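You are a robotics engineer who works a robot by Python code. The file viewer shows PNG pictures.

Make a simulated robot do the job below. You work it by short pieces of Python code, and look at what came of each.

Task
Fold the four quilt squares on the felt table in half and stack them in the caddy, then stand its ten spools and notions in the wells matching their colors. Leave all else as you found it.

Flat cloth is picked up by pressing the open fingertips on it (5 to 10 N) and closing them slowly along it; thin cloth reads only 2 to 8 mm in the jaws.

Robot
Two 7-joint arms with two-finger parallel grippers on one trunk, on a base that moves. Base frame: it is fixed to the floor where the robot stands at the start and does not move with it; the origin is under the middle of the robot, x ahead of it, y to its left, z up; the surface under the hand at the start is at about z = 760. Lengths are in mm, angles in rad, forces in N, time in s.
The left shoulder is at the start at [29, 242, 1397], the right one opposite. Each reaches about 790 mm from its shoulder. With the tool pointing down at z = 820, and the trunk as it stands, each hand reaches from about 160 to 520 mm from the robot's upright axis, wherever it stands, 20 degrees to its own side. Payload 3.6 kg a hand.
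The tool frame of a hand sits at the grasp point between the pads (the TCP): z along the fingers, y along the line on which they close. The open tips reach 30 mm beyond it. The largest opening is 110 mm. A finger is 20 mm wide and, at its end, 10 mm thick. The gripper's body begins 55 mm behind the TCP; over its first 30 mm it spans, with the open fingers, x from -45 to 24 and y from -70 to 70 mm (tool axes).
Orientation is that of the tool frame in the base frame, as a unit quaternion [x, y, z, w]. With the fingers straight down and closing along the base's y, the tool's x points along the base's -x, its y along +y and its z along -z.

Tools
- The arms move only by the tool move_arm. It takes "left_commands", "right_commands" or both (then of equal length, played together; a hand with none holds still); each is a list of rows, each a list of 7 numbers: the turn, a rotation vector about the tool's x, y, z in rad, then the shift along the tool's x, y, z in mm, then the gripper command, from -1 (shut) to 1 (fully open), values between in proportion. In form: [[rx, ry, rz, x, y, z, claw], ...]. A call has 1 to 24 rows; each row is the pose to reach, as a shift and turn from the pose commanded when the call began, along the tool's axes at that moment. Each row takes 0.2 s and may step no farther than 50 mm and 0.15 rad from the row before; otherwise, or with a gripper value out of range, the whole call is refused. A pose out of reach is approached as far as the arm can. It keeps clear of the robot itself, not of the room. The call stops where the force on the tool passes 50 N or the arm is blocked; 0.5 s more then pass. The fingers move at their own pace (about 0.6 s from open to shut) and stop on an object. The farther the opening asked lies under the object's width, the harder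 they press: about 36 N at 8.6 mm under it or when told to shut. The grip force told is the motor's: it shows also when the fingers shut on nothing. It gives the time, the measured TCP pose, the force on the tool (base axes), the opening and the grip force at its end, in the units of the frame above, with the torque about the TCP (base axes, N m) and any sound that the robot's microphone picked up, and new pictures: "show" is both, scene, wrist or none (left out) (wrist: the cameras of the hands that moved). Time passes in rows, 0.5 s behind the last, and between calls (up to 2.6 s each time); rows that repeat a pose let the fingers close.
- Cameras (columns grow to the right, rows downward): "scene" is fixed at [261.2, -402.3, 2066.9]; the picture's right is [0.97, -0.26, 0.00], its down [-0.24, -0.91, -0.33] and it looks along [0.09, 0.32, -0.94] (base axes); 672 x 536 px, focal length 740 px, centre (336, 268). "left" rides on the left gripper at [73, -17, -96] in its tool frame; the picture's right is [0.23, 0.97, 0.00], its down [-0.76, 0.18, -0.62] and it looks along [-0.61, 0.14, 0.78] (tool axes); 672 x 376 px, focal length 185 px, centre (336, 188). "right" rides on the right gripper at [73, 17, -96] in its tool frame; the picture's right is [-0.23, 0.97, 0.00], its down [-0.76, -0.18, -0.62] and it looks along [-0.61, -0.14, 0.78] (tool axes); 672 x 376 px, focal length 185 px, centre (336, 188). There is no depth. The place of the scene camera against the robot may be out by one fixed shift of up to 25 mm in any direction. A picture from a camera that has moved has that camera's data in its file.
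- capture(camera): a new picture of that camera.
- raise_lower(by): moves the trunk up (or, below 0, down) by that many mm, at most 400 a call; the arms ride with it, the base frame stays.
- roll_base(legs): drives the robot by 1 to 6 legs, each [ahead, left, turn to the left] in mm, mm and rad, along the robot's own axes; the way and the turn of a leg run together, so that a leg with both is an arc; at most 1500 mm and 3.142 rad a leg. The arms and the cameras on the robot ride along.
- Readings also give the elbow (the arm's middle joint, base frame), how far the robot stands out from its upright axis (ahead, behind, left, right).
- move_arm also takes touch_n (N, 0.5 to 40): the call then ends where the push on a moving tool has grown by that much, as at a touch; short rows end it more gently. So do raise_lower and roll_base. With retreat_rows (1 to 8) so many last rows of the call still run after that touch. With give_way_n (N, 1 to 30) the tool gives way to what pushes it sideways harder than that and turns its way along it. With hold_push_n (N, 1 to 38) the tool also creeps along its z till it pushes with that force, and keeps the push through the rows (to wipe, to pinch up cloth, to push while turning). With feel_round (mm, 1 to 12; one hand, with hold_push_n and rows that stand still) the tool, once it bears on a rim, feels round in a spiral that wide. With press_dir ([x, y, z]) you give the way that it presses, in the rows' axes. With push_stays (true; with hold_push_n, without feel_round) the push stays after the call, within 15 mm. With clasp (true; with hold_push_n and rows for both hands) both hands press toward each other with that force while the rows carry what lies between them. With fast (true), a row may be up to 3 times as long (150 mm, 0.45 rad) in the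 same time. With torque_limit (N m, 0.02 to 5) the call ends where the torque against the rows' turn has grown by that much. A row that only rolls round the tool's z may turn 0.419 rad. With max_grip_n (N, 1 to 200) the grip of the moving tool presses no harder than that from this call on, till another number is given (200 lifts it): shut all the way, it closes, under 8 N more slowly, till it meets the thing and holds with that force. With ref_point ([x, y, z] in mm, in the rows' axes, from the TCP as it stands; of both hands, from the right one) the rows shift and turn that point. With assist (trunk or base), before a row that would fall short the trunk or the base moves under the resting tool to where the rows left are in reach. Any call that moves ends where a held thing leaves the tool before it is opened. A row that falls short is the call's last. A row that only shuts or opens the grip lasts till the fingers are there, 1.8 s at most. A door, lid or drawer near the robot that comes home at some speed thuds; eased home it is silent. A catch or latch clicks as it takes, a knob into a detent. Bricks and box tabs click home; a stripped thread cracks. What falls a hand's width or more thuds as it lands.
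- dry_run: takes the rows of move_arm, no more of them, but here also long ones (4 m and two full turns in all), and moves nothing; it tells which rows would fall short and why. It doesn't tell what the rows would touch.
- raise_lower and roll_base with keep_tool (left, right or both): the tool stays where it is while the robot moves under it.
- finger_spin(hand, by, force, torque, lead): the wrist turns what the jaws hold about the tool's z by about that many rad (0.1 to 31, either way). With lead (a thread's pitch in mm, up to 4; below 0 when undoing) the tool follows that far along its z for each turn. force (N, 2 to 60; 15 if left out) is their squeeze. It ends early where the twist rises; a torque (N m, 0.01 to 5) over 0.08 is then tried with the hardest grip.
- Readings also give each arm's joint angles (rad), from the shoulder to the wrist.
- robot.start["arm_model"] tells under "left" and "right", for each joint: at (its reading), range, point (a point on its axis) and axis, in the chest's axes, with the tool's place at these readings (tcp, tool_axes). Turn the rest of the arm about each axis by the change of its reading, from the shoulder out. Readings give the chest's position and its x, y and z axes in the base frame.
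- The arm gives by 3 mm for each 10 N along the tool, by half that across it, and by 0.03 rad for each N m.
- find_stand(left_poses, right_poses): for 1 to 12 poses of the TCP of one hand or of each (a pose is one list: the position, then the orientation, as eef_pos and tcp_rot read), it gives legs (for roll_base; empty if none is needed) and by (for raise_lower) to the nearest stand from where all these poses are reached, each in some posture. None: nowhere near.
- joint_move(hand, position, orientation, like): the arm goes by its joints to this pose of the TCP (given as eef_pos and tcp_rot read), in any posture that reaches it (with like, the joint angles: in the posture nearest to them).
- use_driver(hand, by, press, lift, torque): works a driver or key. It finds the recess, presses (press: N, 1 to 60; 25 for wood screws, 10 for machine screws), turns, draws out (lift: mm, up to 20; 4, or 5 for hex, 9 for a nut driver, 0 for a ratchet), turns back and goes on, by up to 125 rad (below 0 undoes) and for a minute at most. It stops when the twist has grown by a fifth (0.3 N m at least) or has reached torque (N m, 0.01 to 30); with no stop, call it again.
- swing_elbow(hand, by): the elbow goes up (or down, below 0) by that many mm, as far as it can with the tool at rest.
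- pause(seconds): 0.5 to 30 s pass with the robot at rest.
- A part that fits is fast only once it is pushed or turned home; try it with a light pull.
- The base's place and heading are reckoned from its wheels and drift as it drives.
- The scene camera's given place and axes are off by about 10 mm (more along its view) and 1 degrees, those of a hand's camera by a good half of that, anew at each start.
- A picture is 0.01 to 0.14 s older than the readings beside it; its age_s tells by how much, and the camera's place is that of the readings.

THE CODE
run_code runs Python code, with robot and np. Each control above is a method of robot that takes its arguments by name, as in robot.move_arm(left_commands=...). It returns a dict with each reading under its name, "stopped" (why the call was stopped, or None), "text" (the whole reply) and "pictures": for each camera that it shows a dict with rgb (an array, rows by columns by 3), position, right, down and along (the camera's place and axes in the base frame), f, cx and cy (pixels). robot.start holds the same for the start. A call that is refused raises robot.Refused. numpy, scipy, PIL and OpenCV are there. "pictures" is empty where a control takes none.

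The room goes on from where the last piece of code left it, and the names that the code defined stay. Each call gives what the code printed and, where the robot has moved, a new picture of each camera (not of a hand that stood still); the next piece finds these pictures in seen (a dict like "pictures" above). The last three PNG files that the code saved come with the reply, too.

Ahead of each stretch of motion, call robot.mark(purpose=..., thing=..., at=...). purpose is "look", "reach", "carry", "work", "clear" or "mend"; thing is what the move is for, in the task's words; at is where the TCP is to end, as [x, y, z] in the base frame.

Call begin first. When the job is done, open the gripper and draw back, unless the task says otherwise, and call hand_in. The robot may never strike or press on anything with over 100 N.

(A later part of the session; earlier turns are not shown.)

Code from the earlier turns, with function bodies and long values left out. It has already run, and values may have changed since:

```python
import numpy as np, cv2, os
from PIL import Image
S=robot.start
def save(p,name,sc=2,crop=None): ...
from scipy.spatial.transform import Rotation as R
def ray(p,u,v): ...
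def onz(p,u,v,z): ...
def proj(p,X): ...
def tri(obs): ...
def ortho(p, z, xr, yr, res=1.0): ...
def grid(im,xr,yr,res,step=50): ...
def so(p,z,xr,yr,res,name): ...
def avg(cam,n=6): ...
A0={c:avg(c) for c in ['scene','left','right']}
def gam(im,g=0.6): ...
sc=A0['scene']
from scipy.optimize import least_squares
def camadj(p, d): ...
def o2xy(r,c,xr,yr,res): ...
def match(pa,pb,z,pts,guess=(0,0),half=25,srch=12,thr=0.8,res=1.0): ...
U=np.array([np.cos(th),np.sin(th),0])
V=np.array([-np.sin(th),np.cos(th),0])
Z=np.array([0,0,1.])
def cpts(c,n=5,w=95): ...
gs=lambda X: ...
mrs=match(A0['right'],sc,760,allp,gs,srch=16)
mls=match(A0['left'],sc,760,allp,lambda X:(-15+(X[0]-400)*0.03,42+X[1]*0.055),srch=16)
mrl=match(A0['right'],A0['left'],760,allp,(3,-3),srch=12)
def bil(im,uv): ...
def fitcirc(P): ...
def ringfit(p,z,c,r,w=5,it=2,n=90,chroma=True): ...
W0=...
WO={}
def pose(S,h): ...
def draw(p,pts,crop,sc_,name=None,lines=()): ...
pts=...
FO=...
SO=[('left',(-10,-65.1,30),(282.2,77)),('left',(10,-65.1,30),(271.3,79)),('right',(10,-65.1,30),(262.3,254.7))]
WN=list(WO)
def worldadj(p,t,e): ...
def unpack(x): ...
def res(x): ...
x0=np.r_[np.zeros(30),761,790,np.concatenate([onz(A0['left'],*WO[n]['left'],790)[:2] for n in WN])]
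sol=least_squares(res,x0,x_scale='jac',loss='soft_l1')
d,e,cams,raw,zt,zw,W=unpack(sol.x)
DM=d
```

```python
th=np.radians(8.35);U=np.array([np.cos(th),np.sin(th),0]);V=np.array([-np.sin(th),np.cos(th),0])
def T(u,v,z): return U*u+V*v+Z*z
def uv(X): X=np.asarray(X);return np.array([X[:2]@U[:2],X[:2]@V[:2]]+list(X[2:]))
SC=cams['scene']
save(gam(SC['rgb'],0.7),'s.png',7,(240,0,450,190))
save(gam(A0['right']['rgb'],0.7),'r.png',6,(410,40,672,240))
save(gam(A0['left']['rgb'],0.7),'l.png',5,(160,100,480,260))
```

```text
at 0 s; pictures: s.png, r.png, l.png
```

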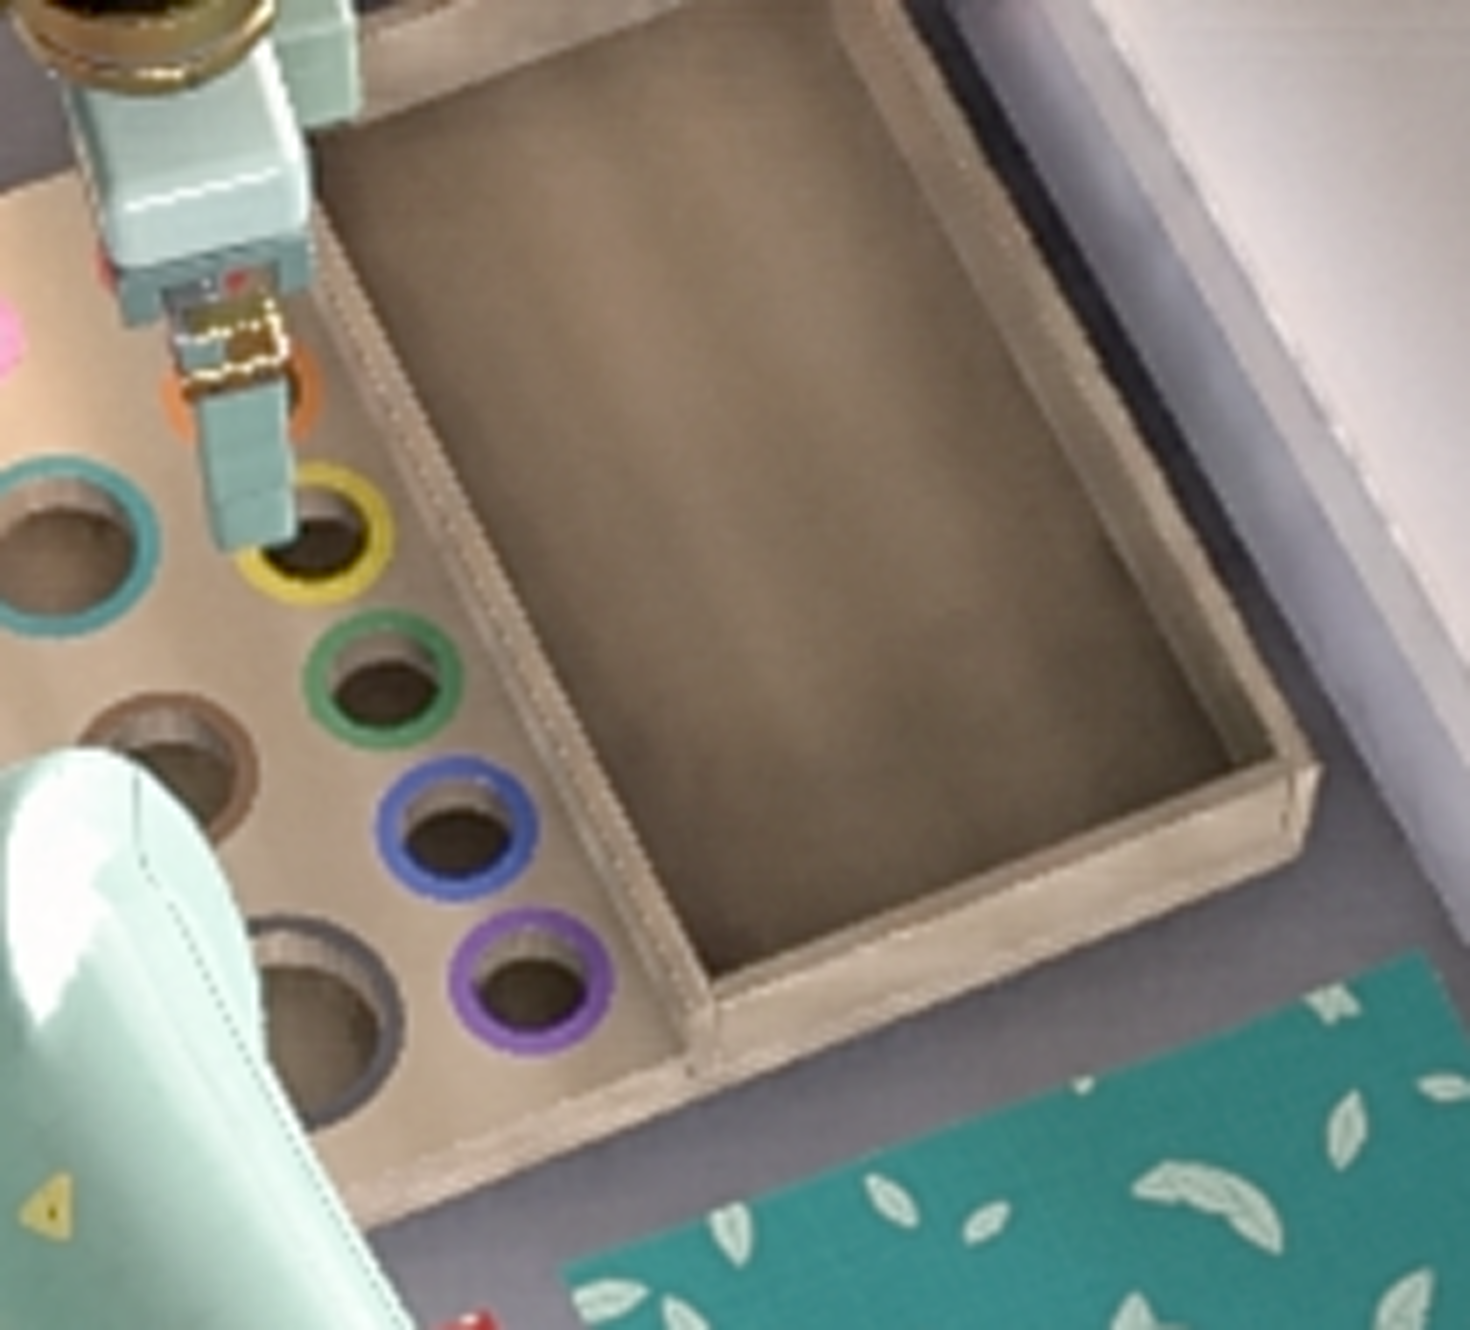

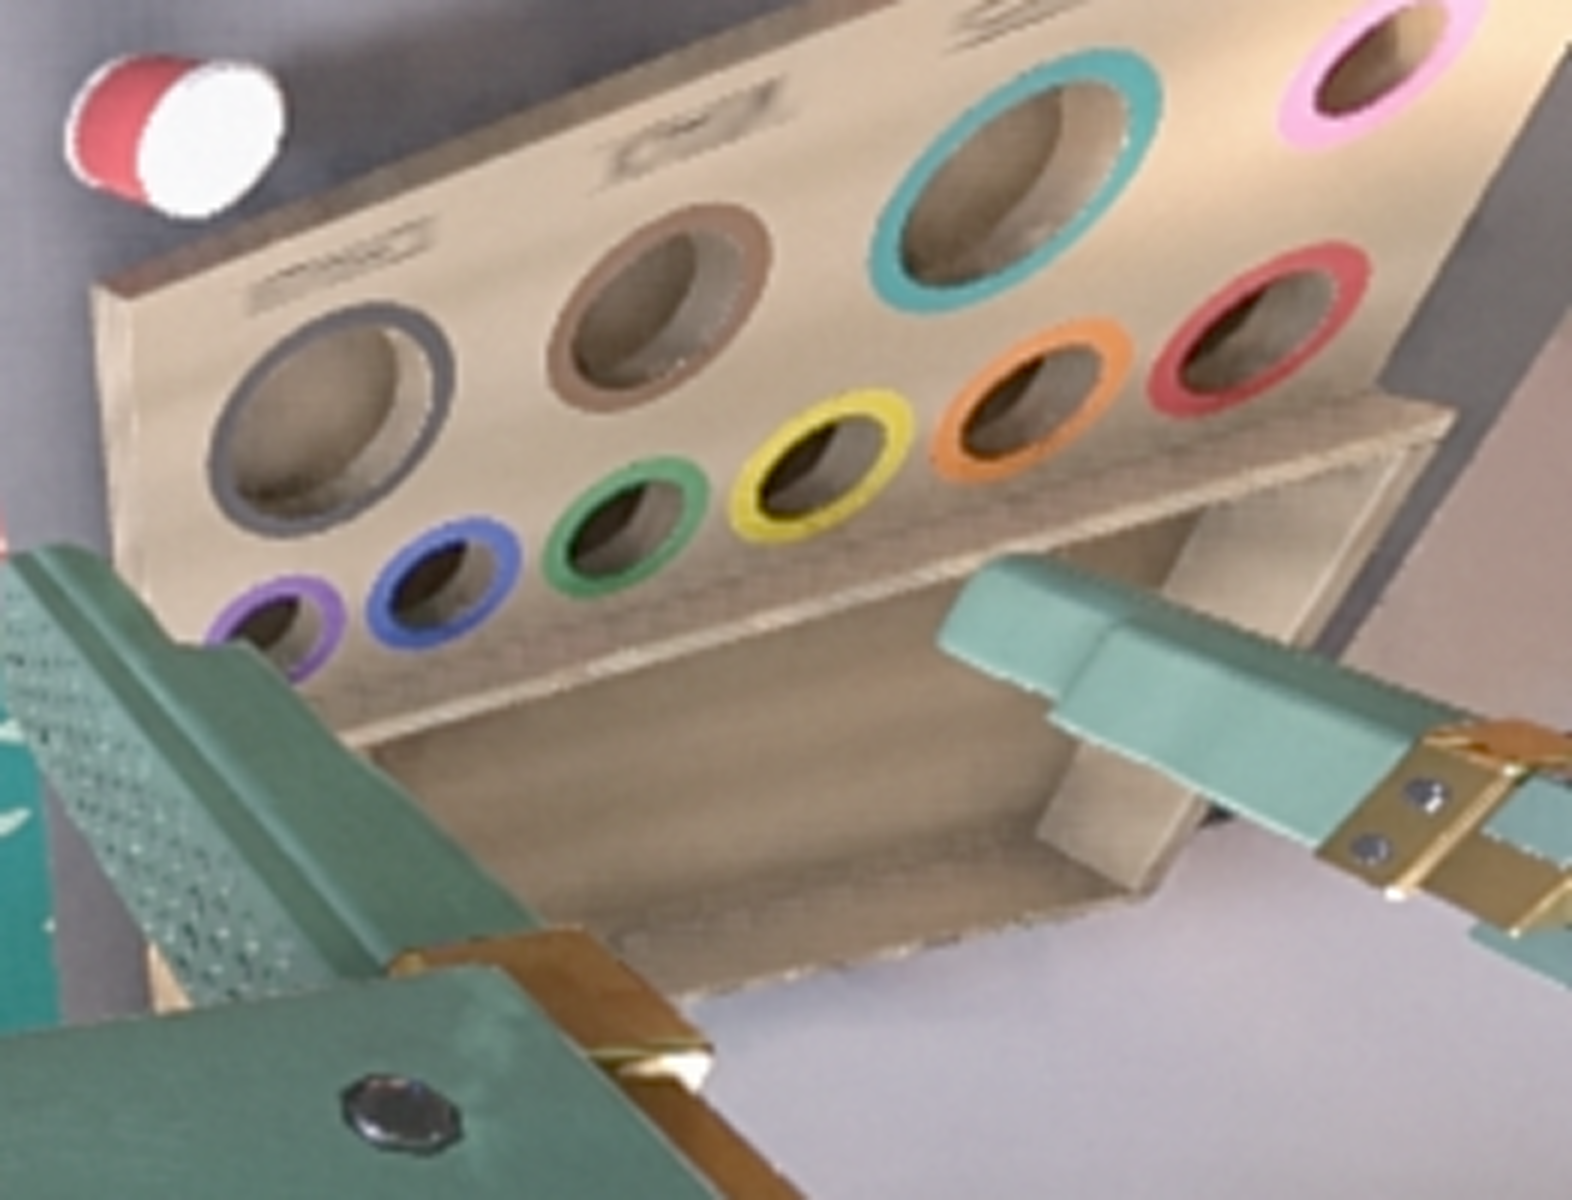

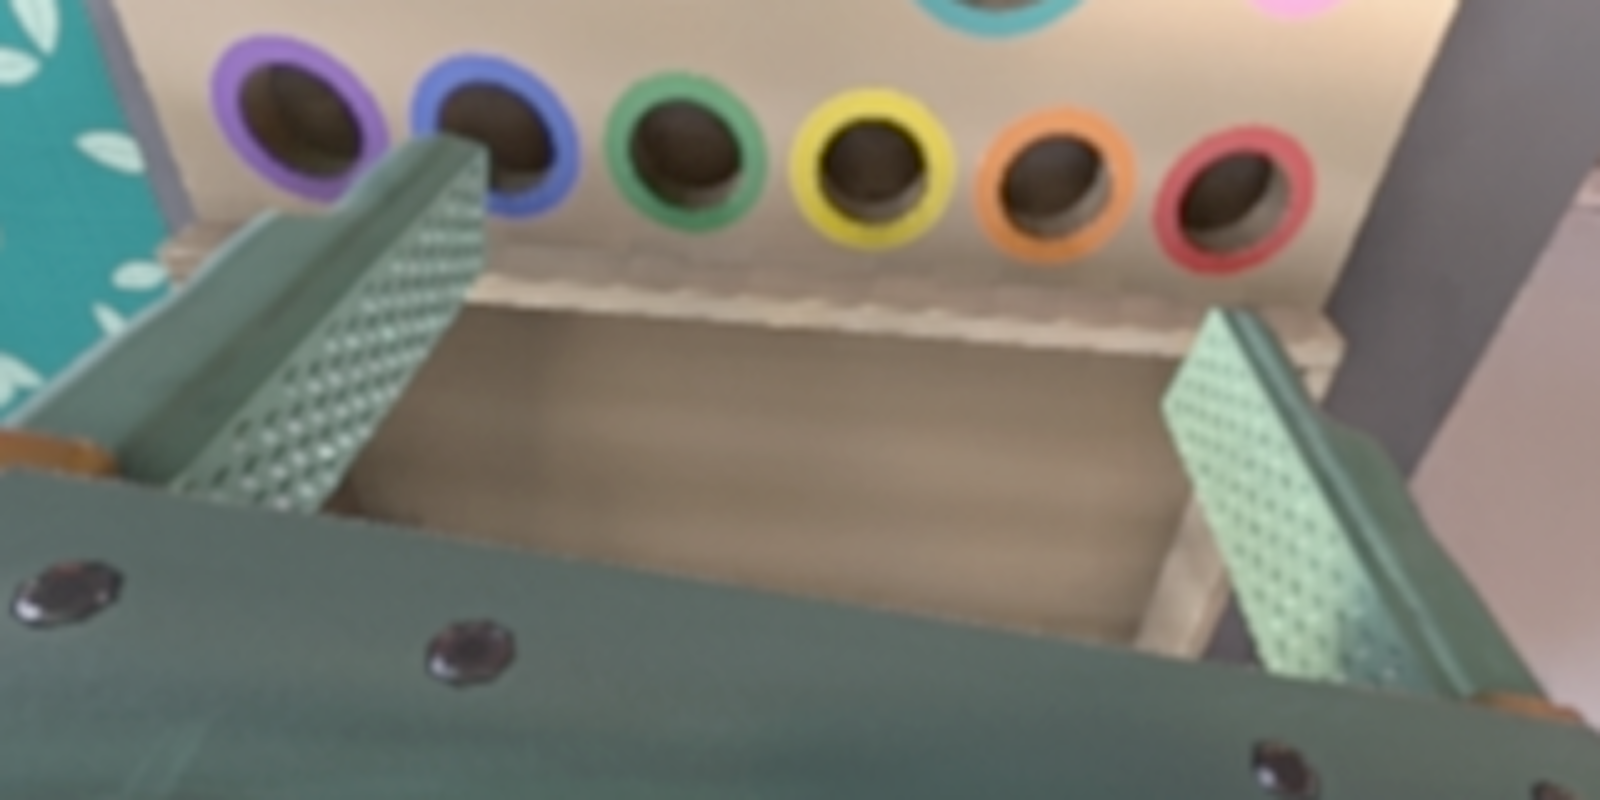

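```python
CL,CR=cams['left'],cams['right']
X,e_=tri([(CL,160+1343/5,100+345/5),(CR,410+1460/6,40+412/6)]);print('div left top near',uv(X),e_)
X,e_=tri([(CL,160+157/5,100+256/5),(SC,240+690/7,1015/7)]);print('div right top near',uv(X),e_)
X,e_=tri([(CL,160+1324/5,100+314/5),(CR,410+1376/6,40+388/6)]);print('div left base near',uv(X),e_)
for z in (805,810,815):
    print(z,'far right top outer',uv(onz(SC,240+1323/7,770/7,z)),'inner',uv(onz(SC,240+1278/7,755/7,z)),'near right inner',uv(onz(SC,240+712/7,975/7,z)),'far left inner',uv(onz(CR,410+1130/6,40+885/6,z)))
print('far right bottom',uv(onz(SC,240+1300/7,858/7,759)),'far left floor',uv(onz(CR,410+1036/6,40+833/6,765)),uv(onz(SC,240+822/7,-50/7,765)))
CORN=dict(red=[(139.9,131.3),(390.5,168.4),(429,-82.2),(178,-119)],teal=[(412.9,175.4),(664.9,204.1),(695,-47.2),(442.3,-75.2)],purple=[(448.6,-99),(699.9,-61.9),(739.1,-310.4),(487.8,-348.2)],yellow=[(182.5,-131),(435.3,-103.2),(466.1,-355.2),(212.7,-383.9)])
for n,c in CORN.items(): print(n,[uv(np.array(x)) for x in c],uv(np.mean(c,0)))
print('table',uv(np.array([67.,564])),uv(np.array([207.,-403])),uv(np.array([753.,-321])))
def tool(yaw,tilt=0,tdir=0):
    # yaw: turn about base z from the start pose; tilt: finger tips lean toward direction tdir (base angle)
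    r=R.from_euler('z',yaw)*R.from_quat([0,1,0,0])
    ax=np.array([np.sin(tdir),-np.cos(tdir),0])
    return R.from_rotvec(ax*tilt)*r
def P7(p,r): return [float(a) for a in list(p)+list(r.as_quat())]
RL=tool(th-np.pi/2);RR=tool(th+np.pi/2)
print(RL.as_matrix(),RR.as_matrix())
for n,c in list(CORN.items())+[('caddy near',[T(520,303,0)[:2]]),('caddy far',[T(650,303,0)[:2]])]:
    c=np.r_[np.mean(c,0),0]
    for z in (790,):
        try:
            r=robot.find_stand(left_poses=[P7(c+V*85+Z*z,RL),P7(c+V*85+Z*(z+190),RL)],right_poses=[P7(c-V*85+Z*z,RR),P7(c-V*85+Z*(z+190),RR)])
            print(n,r['text'] if r else r)
        except Exception as ex: print(n,ex)
```

```text
div left top near [485.1 465.2 810.1] [array([-0. ,  0.1]), array([ 0. , -0.1])]
div right top near [486.  144.8 809.8] [array([-0.2, -0.4]), array([ 0.2, -0.2])]
div left base near [486.4 468.8 789.1] [array([ 0.2, -0.3]), array([-0.2,  0.3])]
805 far right top outer [670.9 145.  805. ] inner [661.9 153.9 805. ] near right inner [496.6 155.3 805. ] far left inner [661.6 462.1 805. ]
810 far right top outer [669.  142.6 810. ] inner [660.1 151.5 810. ] near right inner [495.5 152.8 810. ] far left inner [654.8 455.3 810. ]
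815 far right top outer [667.2 140.3 815. ] inner [658.2 149.1 815. ] near right inner [494.3 150.4 815. ] far left inner [647.9 448.5 815. ]
far right bottom [670.2 144.7 759. ] far left floor [670.9 470.8 765. ] [672.7 466.5 765. ]
red [array([157.5, 109.6]), array([410.8, 109.9]), array([ 412.5, -143.6]), array([ 158.8, -143.6])] [284.9 -16.9]
teal [array([434. , 113.6]), array([687.5, 105.4]), array([ 680.8, -147.6]), array([ 426.7, -138.6])] [557.2 -16.8]
purple [array([ 429.5, -163.1]), array([ 683.5, -162.9]), array([ 686.2, -414.4]), array([ 432.1, -415.3])] [ 557.8 -288.9]
yellow [array([ 161.5, -156.1]), array([ 415.7, -165.3]), array([ 409.6, -419.1]), array([ 154.7, -410.7])] [ 285.4 -287.8]
table [148.2 548.3] [ 146.3 -428.8] [ 698.4 -426.9]
[[-0.1  1.   0. ]
 [ 1.   0.1  0. ]
 [ 0.   0.  -1. ]] [[ 0.1 -1.   0. ]
 [-1.  -0.1  0. ]
 [-0.   0.  -1. ]]
red legs: [[0.0, -75.0, 0.0]]
by: -100.0
teal legs: []
by: -400.0
purple legs: [[75.0, -75.0, 0.0]]
by: -300.0
yellow legs: [[-150.0, -150.0, 0.0]]
by: -300.0
caddy near legs: [[0.0, 75.0, 0.0], [0.0, 0.0, 0.524]]
by: -300.0
caddy far legs: [[300.0, 825.0, 0.0], [0.0, 0.0, -1.047]]
by: -300.0
at 0 s; pictures: scene
```

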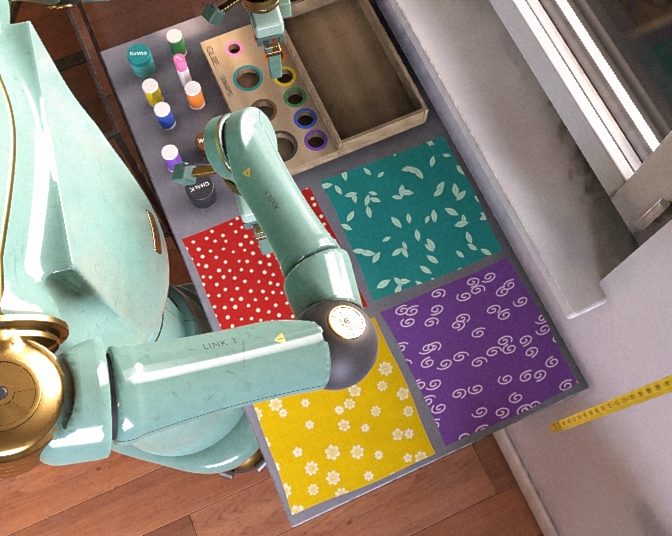

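```python
R0=tool(0)
for z in (790,900,600):
  for x in (450,500,550,575,600,625,650,700,750):
    r=robot.find_stand(right_poses=[P7([x,-242,z],R0)])
    print(z,x,r['text'].replace('\n',' '))
for n,(u,v) in dict(top=(118,132),foot=(166,232),foot2=(168,236),bar=(80,2),cross=(85,56)).items():
    print(n,[uv(onz(SC,u,v,z))[:2] for z in (0,100,200,400,500,600,700)])
print('wheel',[onz(SC,250,465,z) for z in (50,100,150)])
print('base front',[onz(SC,175,285,z) for z in (50,150,250,350)])
```

```text
790 450 legs: [] by: -200.0
790 500 legs: [] by: -200.0
790 550 legs: [] by: -300.0
790 575 legs: [] by: -300.0
790 600 legs: [] by: -400.0
790 625 legs: [] by: -400.0
790 650 legs: [] by: -500.0
790 700 legs: [[75.0, -75.0, 0.0], [0.0, 0.0, 0.262]] by: -300.0
790 750 legs: [[75.0, -75.0, 0.0], [0.0, 0.0, 0.262]] by: -300.0
900 450 legs: [] by: -100.0
900 500 legs: [] by: -200.0
900 550 legs: [] by: -300.0
900 575 legs: [] by: -300.0
900 600 legs: [] by: -400.0
900 625 legs: [] by: -400.0
900 650 legs: [[75.0, -75.0, 0.0]] by: -300.0
900 700 legs: [[75.0, -75.0, 0.0], [0.0, 0.0, 0.262]] by: -300.0
900 750 legs: [[75.0, -75.0, 0.0], [0.0, 0.0, 0.262]] by: -300.0
600 450 legs: [] by: -300.0
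600 500 legs: [] by: -400.0
600 550 legs: [] by: -400.0
600 575 legs: [] by: -400.0
600 600 legs: [] by: -500.0
600 625 legs: [] by: -500.0
600 650 legs: [] by: -500.0
600 700 legs: [] by: -500.0
600 750 legs: [] by: -500.0
top [array([ 69. , 843.5]), array([ 76. , 780.4]), array([ 83.1, 717.4]), array([ 97.2, 591.2]), array([104.3, 528.2]), array([111.4, 465.1]), array([118.4, 402. ])]
foot [array([ 90.7, 475.5]), array([ 96.7, 430.6]), array([102.7, 385.7]), array([114.7, 295.9]), array([120.7, 251.1]), array([126.7, 206.2]), array([132.7, 161.3])]
foot2 [array([ 91.8, 461.3]), array([ 97.7, 417.1]), array([103.6, 373. ]), array([115.5, 284.6]), array([121.5, 240.4]), array([127.4, 196.2]), array([133.3, 152.1])]
bar [array([ 110., 1345.]), array([ 115. , 1257.2]), array([ 120.1, 1169.3]), array([130.1, 993.6]), array([135.2, 905.8]), array([140.2, 818. ]), array([145.3, 730.1])]
cross [array([  61.1, 1142.7]), array([  68.5, 1064.9]), array([ 76., 987.]), array([ 90.9, 831.3]), array([ 98.4, 753.5]), array([105.8, 675.6]), array([113.3, 597.8])]
wheel [array([ 105.2, -228.1,   50. ]), array([ 109.4, -232.4,  100. ]), array([ 113.7, -236.7,  150. ])]
base front [array([ 19.1, 300. ,  50. ]), array([ 31.9, 264.7, 150. ]), array([ 44.8, 229.4, 250. ]), array([ 57.6, 194. , 350. ])]
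at 0 s; pictures: scene
```

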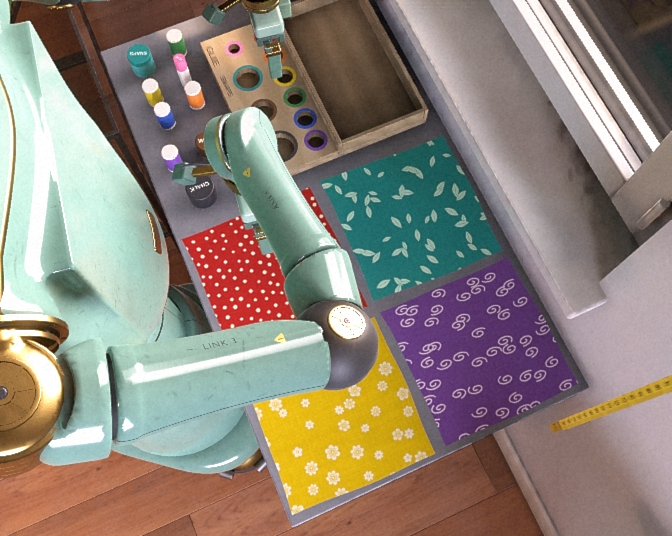

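```python
AM=S['arm_model']
def rod(a,t):
    K=np.array([[0,-a[2],a[1]],[a[2],0,-a[0]],[-a[1],a[0],0]]);return np.eye(3)+np.sin(t)*K+(1-np.cos(t))*K@K
MD={}
for h in AM:
    m=AM[h];ax=np.array(m['axis']);ax/=np.linalg.norm(ax,axis=1)[:,None]
    MD[h]=dict(at=np.array(m['at']),rng=np.array(m['range']),pt=np.array(m['point']),ax=ax,tcp=np.array(m['tcp']),Rt=R.from_matrix(np.array(m['tool_axes']).T).as_matrix())
def fk(h,q):
    m=MD[h];Rm=np.eye(3);t=np.zeros(3);P=[];A=[]
    for i in range(7):
        P.append(Rm@m['pt'][i]+t);A.append(Rm@m['ax'][i])
        Ri=rod(m['ax'][i],q[i]-m['at'][i]); t=t+Rm@(m['pt'][i]-Ri@m['pt'][i]); Rm=Rm@Ri
    return Rm@m['tcp']+t,Rm@m['Rt'],np.array(P),np.array(A)
def chest(S): return np.array(S['chest position'],float),np.array(S['chest axes'],float).T
def ik(h,ch,p,r,q0,it=60,null=0.05):
    cp,cR=ch; pt=cR.T@(np.array(p)-cp); Rt=cR.T@r.as_matrix(); q=np.array(q0,float); rg=MD[h]['rng']; mid=rg.mean(1); hw=(rg[:,1]-rg[:,0])/2
    for k in range(it):
        x,Rm,P,A=fk(h,q)
        e=np.r_[(pt-x)/300,R.from_matrix(Rt@Rm.T).as_rotvec()]
        if np.abs(e).max()<5e-4 and k>1: break
        J=np.r_[np.cross(A,x-P).T/300,A.T]
        s=(q-mid)/hw; w=1/(1+8*s**8/(1.001-np.minimum(s*s,1))*0.1)
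        Jp=(w[:,None]*J.T)@np.linalg.inv(J@(w[:,None]*J.T)+1e-3*np.eye(6))
        dq=Jp@e+(np.eye(7)-Jp@J)@(-null*s**5)*(k<it/2)
        q=np.clip(q+dq*min(1,0.3/max(1e-9,abs(dq).max())),rg[:,0]+.02,rg[:,1]-.02)
    x,Rm,P,A=fk(h,q)
    return q,np.linalg.norm(pt-x)+200*R.from_matrix(Rt@Rm.T).magnitude(),(cR@P.T).T+cp
def mkchest(u,v,head,dz):
    Rz=R.from_euler('z',th+head).as_matrix(); return T(u,v,1397+dz)+Rz@[14.4,0,0],Rz@chest(S)[1]
for h in('left','right'):
    x,Rm,P,A=fk(h,S[h+'_joint angles']);cp,cR=chest(S);print(cR@x+cp,S[h+'_eef_pos'])
np.set_printoptions(precision=2)
def track(h,ch,p0,r0,p1,rv,q,n=15):
    worst=0
    for s in np.linspace(0,1,n+1)[1:]:
        q,e,P=ik(h,ch,p0+(p1-p0)*s,R.from_rotvec(np.array(rv)*s)*r0,q);worst=max(worst,e)
    return q,round(worst,1),P[3]
ch0=chest(S)
for h,vv in(('left',68),('right',-102)):
    for yaw in (th-np.pi/2,th+np.pi/2,th-1.5*np.pi):
        p0,r0=pose(S,h)
        print(h,round(np.degrees(yaw)),track(h,ch0,p0,r0,T(285,vv,1030),[0,0,yaw],S[h+'_joint angles'],25))
rs=np.random.RandomState(0)
for h,vv,rr in(('left',68,RL),('right',-102,RR),('right',-102,RL)):
    print(h)
    for k in range(14):
        rg=MD[h]['rng'];q0=rs.uniform(rg[:,0],rg[:,1])*0.7;q0[:4]=[0.8,0.5,-0.6,1.5] 
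        q,e,P=ik(h,mkchest(-5,0,-th,-250),T(285,vv,790),rr,q0,150)
        if e<1: print(q,P[3])
```

```text
[376.2 387.3 934.9] [376.5, 387.6, 934.8]
[ 283.1   37.9 1027.6] [283.4, 38.6, 1027.5]
left -82 (array([ 0.55,  0.53, -1.12,  2.19,  1.61, -2.35,  0.77]), np.float64(0.0), array([ 181.13,  377.73, 1159.24]))
left 98 (array([-0.16, -0.38, -0.27,  2.18,  0.78, -2.82,  2.96]), np.float64(3.1), array([   4.27,  118.23, 1109.94]))
left -262 (array([ 0.63,  0.55, -1.21,  2.18,  1.61, -2.28, -2.36]), np.float64(0.0), array([ 195.91,  382.81, 1172.51]))
right -82 (array([ 1.34,  0.39, -1.92,  2.02, -2.43,  1.53, -0.43]), np.float64(0.0), array([ 315.83, -334.16, 1311.54]))
right 98 (array([ 1.91, -0.08, -2.55,  2.02, -1.89,  0.63, -2.98]), np.float64(6.6), array([ 330.85, -201.02, 1469.65]))
right -262 (array([ 1.17,  0.42, -1.75,  2.02, -2.61,  1.74,  2.56]), np.float64(0.1), array([ 296.98, -343.89, 1270.94]))
left
[ 1.09  0.61 -1.67  2.21  1.58 -1.83  0.78] [ 265.62  396.2  1012.57]
[ 1.2   0.6  -1.79  2.21 -2.62  1.71  2.88] [ 279.72  392.56 1036.06]
[ 0.81  0.6  -1.37  2.21  1.62 -2.12  0.79] [225.92 393.44 956.83]
[ 0.68  0.57 -1.23  2.21  1.65 -2.27  0.81] [204.85 386.03 931.97]
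[ 1.74  0.32 -2.37  2.21 -2.24  1.05 -2.88] [ 331.27  320.26 1168.42]
[ 0.42  0.45 -0.95  2.21  1.74 -2.64  0.86] [155.82 355.84 884.39]
[ 1.73  0.33 -2.36  2.21 -2.24  1.05 -2.89] [ 331.09  321.21 1167.41]
[ 1.73  0.32 -2.37  2.21 -2.24  1.05 -2.88] [ 331.16  320.83 1167.82]
right
[ 0.47  0.26 -0.96  2.04  2.54  2.73  1.41] [ 175.58 -300.99  876.  ]
[ 1.19  0.42 -1.73  2.04  1.63 -1.75  0.5 ] [ 299.67 -345.1  1026.64]
[ 1.1   0.43 -1.64  2.04  1.64 -1.86  0.5 ] [ 288.04 -347.77 1005.2 ]
[ 1.81  0.09 -2.4   2.04  1.62 -0.88  0.45] [ 338.72 -250.55 1193.41]
[ 0.83  0.42 -1.35  2.04  1.66 -2.18  0.53] [ 247.68 -342.65  945.83]
[ 0.68  0.37 -1.19  2.04  1.68 -2.39  0.55] [ 219.89 -330.67  914.36]
[ 1.82  0.08 -2.41  2.04  1.62 -0.86  0.45] [ 338.35 -247.47 1196.22]
right
[ 1.3   0.4  -1.85  2.04 -2.48  1.62 -0.48] [ 311.75 -339.38 1052.52]
[ 1.16  0.43 -1.69  2.04 -2.63  1.8  -0.62] [ 294.98 -346.57 1017.74]
[ 0.46  0.26 -0.95  2.04  2.5   2.76 -1.76] [ 172.81 -298.75  874.06]
[ 1.16  0.43 -1.7   2.04 -2.62  1.79 -0.61] [ 295.89 -346.32 1019.44]
at 0 s; pictures: none, as the robot has not moved
```

```python
from scipy.interpolate import PchipInterpolator
ST=dict(S);CMD={h:pose(S,h) for h in('left','right')};GR={'left':110.,'right':110.}
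LOG=[]
def upd(r,show=True):
    global ST
    ST={**ST,**{k:v for k,v in r.items() if k!='pictures'}}; LOG.append(r)
    if show:
        print('t',r.get('time_s'),'stopped:',r['stopped'],'| base',ST['robot x, y, heading'],'chest',ST['chest position'],'pitch %.3f'%np.arccos(ST['chest axes'][2][2]))
        for h in('left','right'):
            print(' ',h,'uvz',uv(ST[h+'_eef_pos']),'F',ST[h+'_wrist_force'],'w',ST[h+'_grip_width'],ST[h+'_gripper_force'],'elb',uv(ST[h+'_elbow']),'q',np.array(ST[h+'_joint angles']))
        ex=[l for l in r['text'].split('\n') if not any(l.startswith(k) for k in('left_','right_','time_s','trunk travel','robot x','chest ','stands out'))]
        print('  ',ex,ST['stands out'])
    return r
def sync(hs=('left','right')):
    for h in hs: CMD[h]=pose(ST,h)
def claw(w): return float(np.clip(w/55.-1,-1,1))
def mkrows(h,poses):
    p0,r0=CMD[h]
    return [[*map(float,(r0.inv()*r).as_rotvec()),*map(float,r0.inv().apply(p-p0)),claw(w)] for p,r,w in poses]
def plan(keys,vmax=40,wmax=0.12,ease=True,n=None,ws=None):
    # keys: {hand:[(pos,rot,width),...]}; one smooth path through them
    hs=list(keys);K={h:[(CMD[h][0],CMD[h][1],GR[h])]+list(keys[h]) for h in hs};m=len(K[hs[0]])
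    seg=[max(max(np.linalg.norm(K[h][i+1][0]-K[h][i][0])/vmax,(K[h][i+1][1]*K[h][i][1].inv()).magnitude()/wmax,abs(K[h][i+1][2]-K[h][i][2])/60,0.05) for h in hs) for i in range(m-1)]
    s=np.r_[0,np.cumsum(seg)];N=n or int(np.ceil(s[-1]*(1.2 if ease else 1)))+(1 if ease else 0)
    while True:
        t=np.arange(1,N+1)/N
        if ease:
            a=min(0.5,1.6/N); v=1/(1-a)
            t=np.where(t<a,v*t*t/(2*a),np.where(t>1-a,1-v*(1-t)**2/(2*a),v*(t-a/2)))
        out={};ok=True
        for h in hs:
            P=PchipInterpolator(s,np.array([k[0] for k in K[h]]))(t*s[-1])
            Wd=np.interp(t*s[-1],s,[k[2] for k in K[h]])
            Rs=[]
            for x in t*s[-1]:
                i=min(np.searchsorted(s,x,'right')-1,m-2);f=(x-s[i])/(s[i+1]-s[i])
                Rs.append(R.from_rotvec((K[h][i+1][1]*K[h][i][1].inv()).as_rotvec()*f)*K[h][i][1])
            out[h]=list(zip(P,Rs,Wd));pp=[K[h][0]]+out[h]
            for a_,b_ in zip(pp,pp[1:]):
                if np.linalg.norm(a_[0]-b_[0])>49 or (a_[1].inv()*b_[1]).magnitude()>0.147: ok=False
        if ok: return out
        N+=1
def dry(out):
    r=robot.dry_run(**{h+'_commands':mkrows(h,out[h][:24]) for h in out});print(r['text']);return r
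def run(out,show='both',pr=True,**kw):
    N=len(next(iter(out.values())))
    for i in range(0,N,24):
        r=robot.move_arm(**{h+'_commands':mkrows(h,out[h][i:i+24]) for h in out},show=show,**kw);upd(r,pr)
        for h in out:
            p,rr,w=out[h][i:i+24][-1];GR[h]=w;pm,rm=pose(ST,h)
            CMD[h]=(p,rr) if (not r['stopped'] and 'hold_push_n' not in kw and np.linalg.norm(pm-p)<3 and (rm*rr.inv()).magnitude()<0.02) else (pm,rm)
        if r['stopped']: break
    return r
def go(show='both',vmax=40,wmax=0.12,kw={},**keys): return run(plan(keys,vmax,wmax),show,**kw)
def mark(p,t,at): robot.mark(purpose=p,thing=t,at=[float(a) for a in at])
def hcam(p,h): return camadj(p,DM[h])
pr=T(285,-102,1030);pl=T(285,68,1030)
mark('reach','red quilt square',pr)
r=upd(robot.joint_move(hand='right',position=pr.tolist(),orientation=RR.as_quat().tolist(),like=[1.19,0.42,-1.73,2.04,1.63,-1.75,0.5]));sync(['right'])
o=plan(dict(left=[(pl,RL,50)],right=[(pr,RR,50)]));dry(o)
```

```text
t 4.8 stopped: None | base [-5.1, 0.1, -0.001] chest [9.3, 0.2, 1397.3] pitch 0.024
  left uvz [429.11 328.87 934.4 ] F [0.0, 0.1, 0.0] w 110.2 0.1 elb [ 147.85  400.68 1144.8 ] q [ 0.15  0.62 -0.2   1.58  1.25 -1.92  0.79]
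  right uvz [ 285.99 -102.21 1029.5 ] F [0.3, 0.0, 0.1] w 110.2 0.0 elb [ 243.81 -383.37 1273.  ] q [ 1.18  0.43 -1.75  2.02  1.6  -1.72  0.47]
   [] [430.0, 280.0, 490.0, 400.0]
every row is in reach
at 5 s; pictures: scene, right
```

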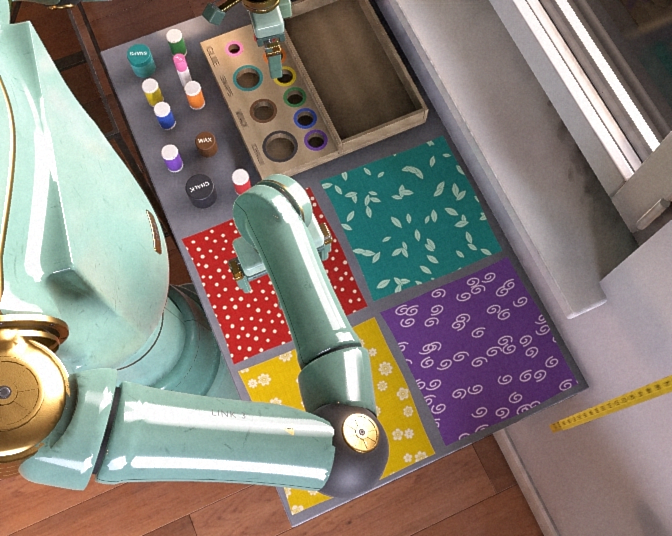

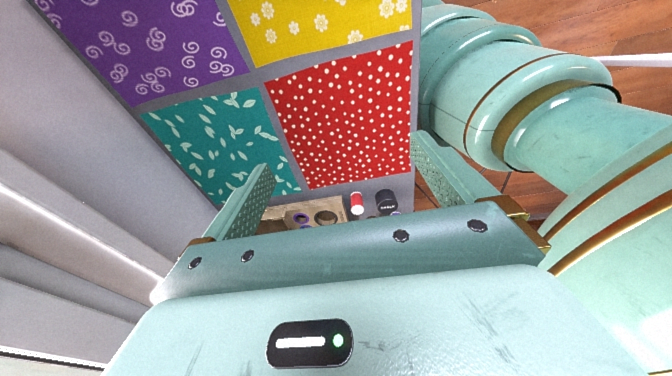

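```python
A1={c:avg(c) for c in('scene','right')};S1=dict(ST)
save(gam(A1['right']['rgb'],0.8),'r1.png',4,(330,0,672,300))
mark('reach','red quilt square',pl)
run(o)
A2={c:avg(c) for c in('scene','right','left')};S2=dict(ST)
save(gam(A2['left']['rgb'],0.8),'l2.png',2.5)
```

```text
t 8.4 stopped: None | base [-5.1, 0.1, -0.001] chest [9.3, -0.1, 1396.9] pitch 0.024
  left uvz [ 284.69   67.27 1030.7 ] F [0.0, -0.3, 0.2] w 51.3 0.2 elb [ 217.37  337.21 1142.9 ] q [ 0.47  0.48 -1.03  2.19  1.65 -2.49  0.8 ]
  right uvz [ 284.07 -101.53 1030.5 ] F [0.2, -0.1, 0.1] w 51.3 0.0 elb [ 245.91 -382.87 1273.9 ] q [ 1.19  0.42 -1.76  2.02  1.61 -1.73  0.49]
   ["left joints allow a turn about the tool's z of: [3.84, -2.094]", "right joints allow a turn about the tool's z of: [2.443, -3.491]"] [370.0, 280.0, 440.0, 400.0]
at 8 s; pictures: scene, right, left, r1.png, l2.png
```

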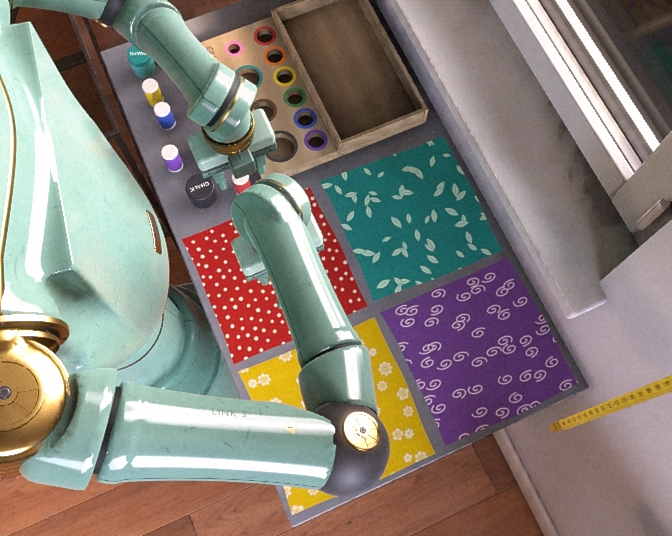

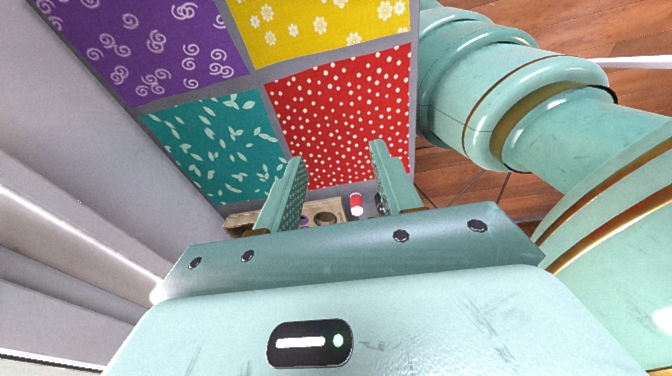

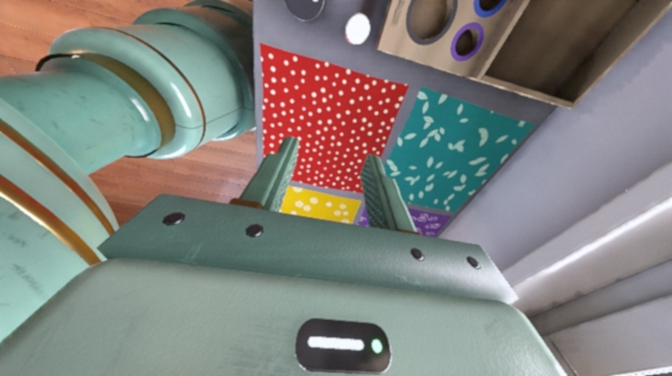

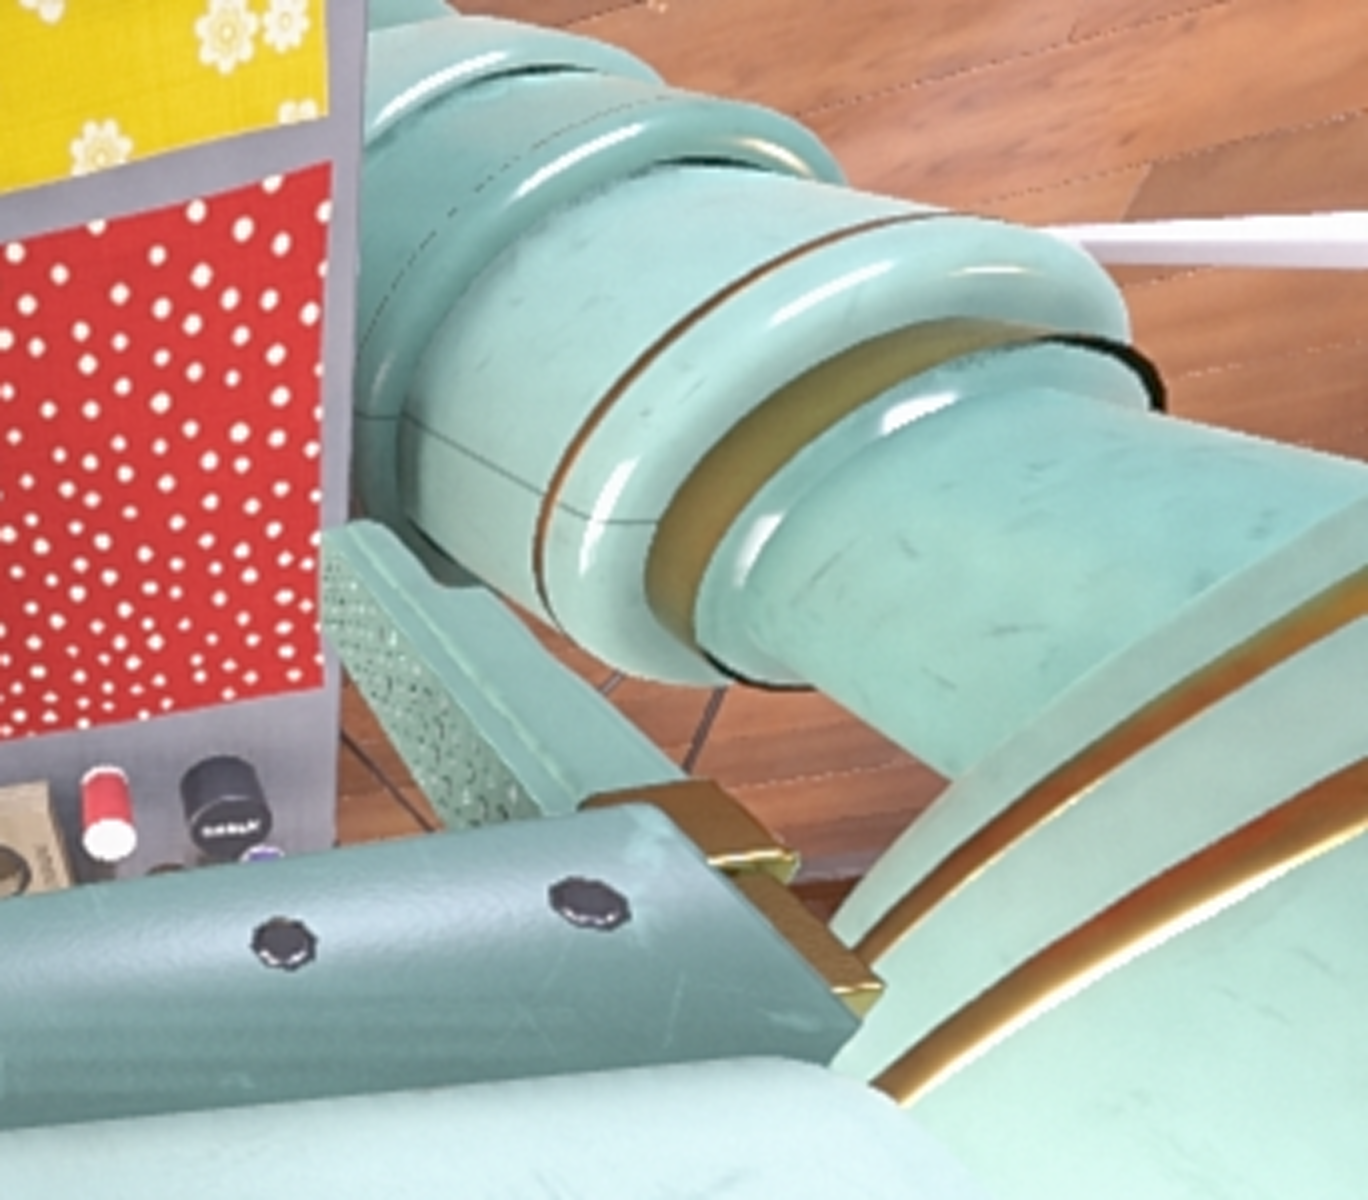

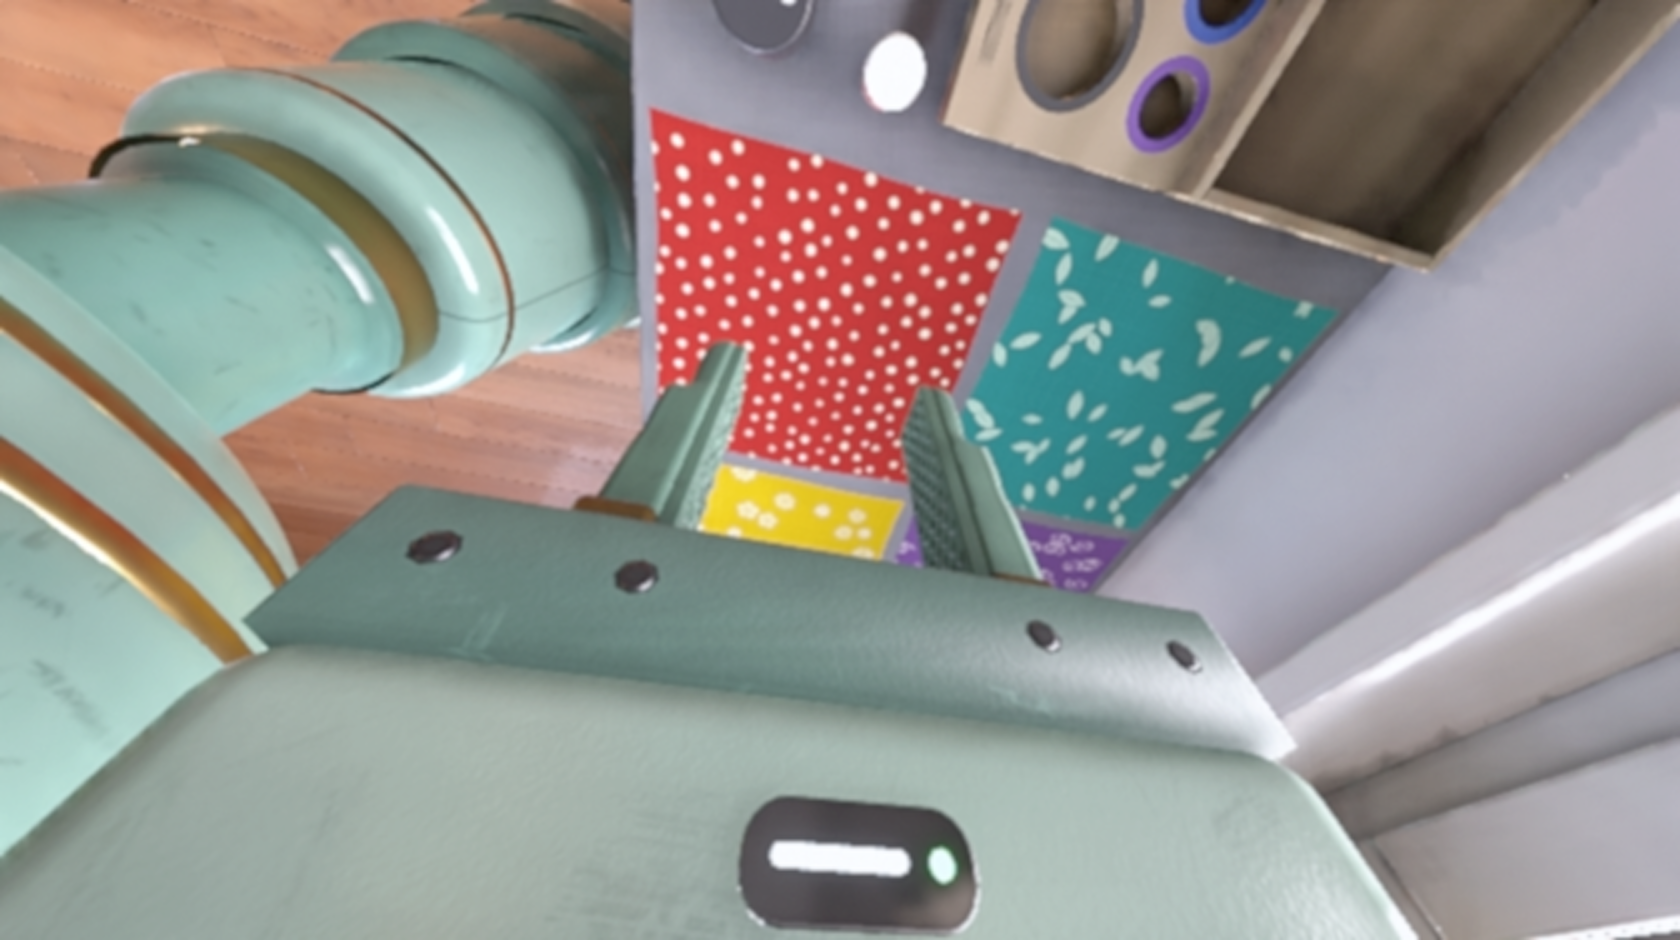

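```python
r1=hcam(A1['right'],'right');l2=hcam(A2['left'],'left');r2=hcam(A2['right'],'right')
for a,b in (((330+655/4,522/4),(440/2.5,318/2.5)),((330+548/4,495/4),(510/2.5,312/2.5)),((330+402/4,417/4),(608/2.5,268/2.5))):
    print(tri([(r1,*a),(l2,*b)]))
def circ(c,r,z,n=60): a=np.linspace(0,2*np.pi,n);return np.stack([c[0]+r*np.cos(a),c[1]+r*np.sin(a),np.full(n,z)],1)
# silhouette points: least distance of their rays from the upright axis, and the height there
def sil(p,u,v,c=(-5,0)):
    o,d=ray(p,u,v);t=-((o[:2]-c)@d[:2])/(d[:2]@d[:2]);X=o+t*d;return round(np.linalg.norm(X[:2]-c)),round(X[2])
for u,v in ((1300,452),(1170,405),(1125,300),(1000,222),(800,178),(760,100),(620,50),(930,765),(835,915)): print('R',u,v,sil(r1,330+u/4,v/4))
for u,v in ((20,190),(130,120),(200,72),(240,425),(420,398),(295,570),(0,245)): print('L',u,v,sil(l2,u/2.5,v/2.5))
# chest rims: where rays meet the robot's middle plane y=0
def ony(p,u,v,y=0): o,d=ray(p,u,v);return o+d*(y-o[1])/d[1]
for u,v in ((1360,490),(1150,610),(950,785),(870,870),(1360,575),(1100,730),(900,920),(1360,780),(1100,920),(900,1090)): print('Rc',u,v,ony(r1,330+u/4,v/4))
for u,v in ((0,245),(100,320),(220,437),(280,530),(0,315),(150,440),(250,550),(0,460),(120,555),(230,645)): print('Lc',u,v,ony(l2,u/2.5,v/2.5))
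for u,v in ((168,270),(166,240),(160,215),(150,195)): print('Sc',[onz(SC,u,v,z) for z in (1100,1200,1300)])
```

```text
(array([ 62.55,  -5.31, 850.42]), [array([-0.7, -0. ]), array([-0.7,  0. ])])
(array([ 83.81,  -5.37, 816.49]), [array([-0.6,  0. ]), array([-0.6, -0. ])])
(array([ 96.21,  -4.24, 689.02]), [array([-1.6,  0.2]), array([-1.6, -0.2])])
R 1300 452 (51, 936)
R 1170 405 (55, 906)
R 1125 300 (76, 879)
R 1000 222 (92, 835)
R 800 178 (102, 752)
R 760 100 (126, 725)
R 620 50 (150, 638)
R 930 765 (47, 946)
R 835 915 (94, 978)
L 20 190 (45, 926)
L 130 120 (66, 879)
L 200 72 (84, 843)
L 240 425 (52, 941)
L 420 398 (83, 870)
L 295 570 (111, 992)
L 0 245 (30, 943)
Rc 1360 490 [-176.86    0.    859.42]
Rc 1150 610 [-33.4    0.   926.64]
Rc 950 785 [ 84.4    0.   994.22]
Rc 870 870 [ 122.16    0.   1018.  ]
Rc 1360 575 [-104.43    0.    915.76]
Rc 1100 730 [ 34.88   0.   978.32]
Rc 900 920 [ 127.38    0.   1030.91]
Rc 1360 780 [   4.26    0.   1000.3 ]
Rc 1100 920 [  92.75    0.   1033.24]
Rc 900 1090 [ 156.39    0.   1064.27]
Lc 0 245 [-68.06   0.   910.14]
Lc 100 320 [ -6.72   0.   938.73]
Lc 220 437 [ 71.23   0.   982.83]
Lc 280 530 [ 115.79    0.   1015.43]
Lc 0 315 [-24.1    0.   951.16]
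Lc 150 440 [ 58.74   0.   991.62]
Lc 250 550 [ 115.13    0.   1024.76]
Lc 0 460 [  41.28    0.   1012.19]
Lc 120 555 [  91.71    0.   1034.57]
Lc 230 645 [ 134.82    0.   1054.17]
Sc [array([ 149.35,  -48.37, 1100.  ]), array([ 162.69,  -86.16, 1200.  ]), array([ 176.03, -123.95, 1300.  ])]
Sc [array([ 155.31,   -6.46, 1100.  ]), array([ 168.01,  -48.79, 1200.  ]), array([ 180.7 ,  -91.11, 1300.  ])]
Sc [array([ 154.81,   30.9 , 1100.  ]), array([ 167.56,  -15.47, 1200.  ]), array([ 180.3 ,  -61.84, 1300.  ])]
Sc [array([ 147.61,   63.29, 1100.  ]), array([ 161.14,   13.42, 1200.  ]), array([ 174.67,  -36.46, 1300.  ])]
at 8 s; pictures: none, as the robot has not moved
```

```python
mark('reach','red quilt square',T(285,68,860))
upd(robot.raise_lower(by=-170));sync()
print(ST['trunk travel left (down, up)'],ST['chest axes'])
A3={c:avg(c) for c in('scene','right','left')};S3=dict(ST)
```

```text
t 11.1 stopped: None | base [-5.1, 0.1, -0.001] chest [40.6, 0.0, 1227.5] pitch 0.113
  left uvz [284.76  67.77 860.3 ] F [0.0, -0.1, 0.1] w 51.3 0.0 elb [ 328.75  353.   1056.1 ] q [ 1.01  0.61 -1.59  2.28  1.54 -1.98  0.88]
  right uvz [ 283.73 -101.78  860.8 ] F [0.2, 0.0, -0.1] w 51.3 0.1 elb [ 294.25 -378.54 1134.  ] q [ 1.41  0.38 -1.94  2.12  1.56 -1.59  0.6 ]
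   [] [420.0, 280.0, 460.0, 390.0]
[-341.0, 422.0] [[0.9936, 0.0, -0.1132], [0.0, 1.0, 0.0], [0.1132, 0.0, 0.9936]]
at 11 s; pictures: scene, right, left
```

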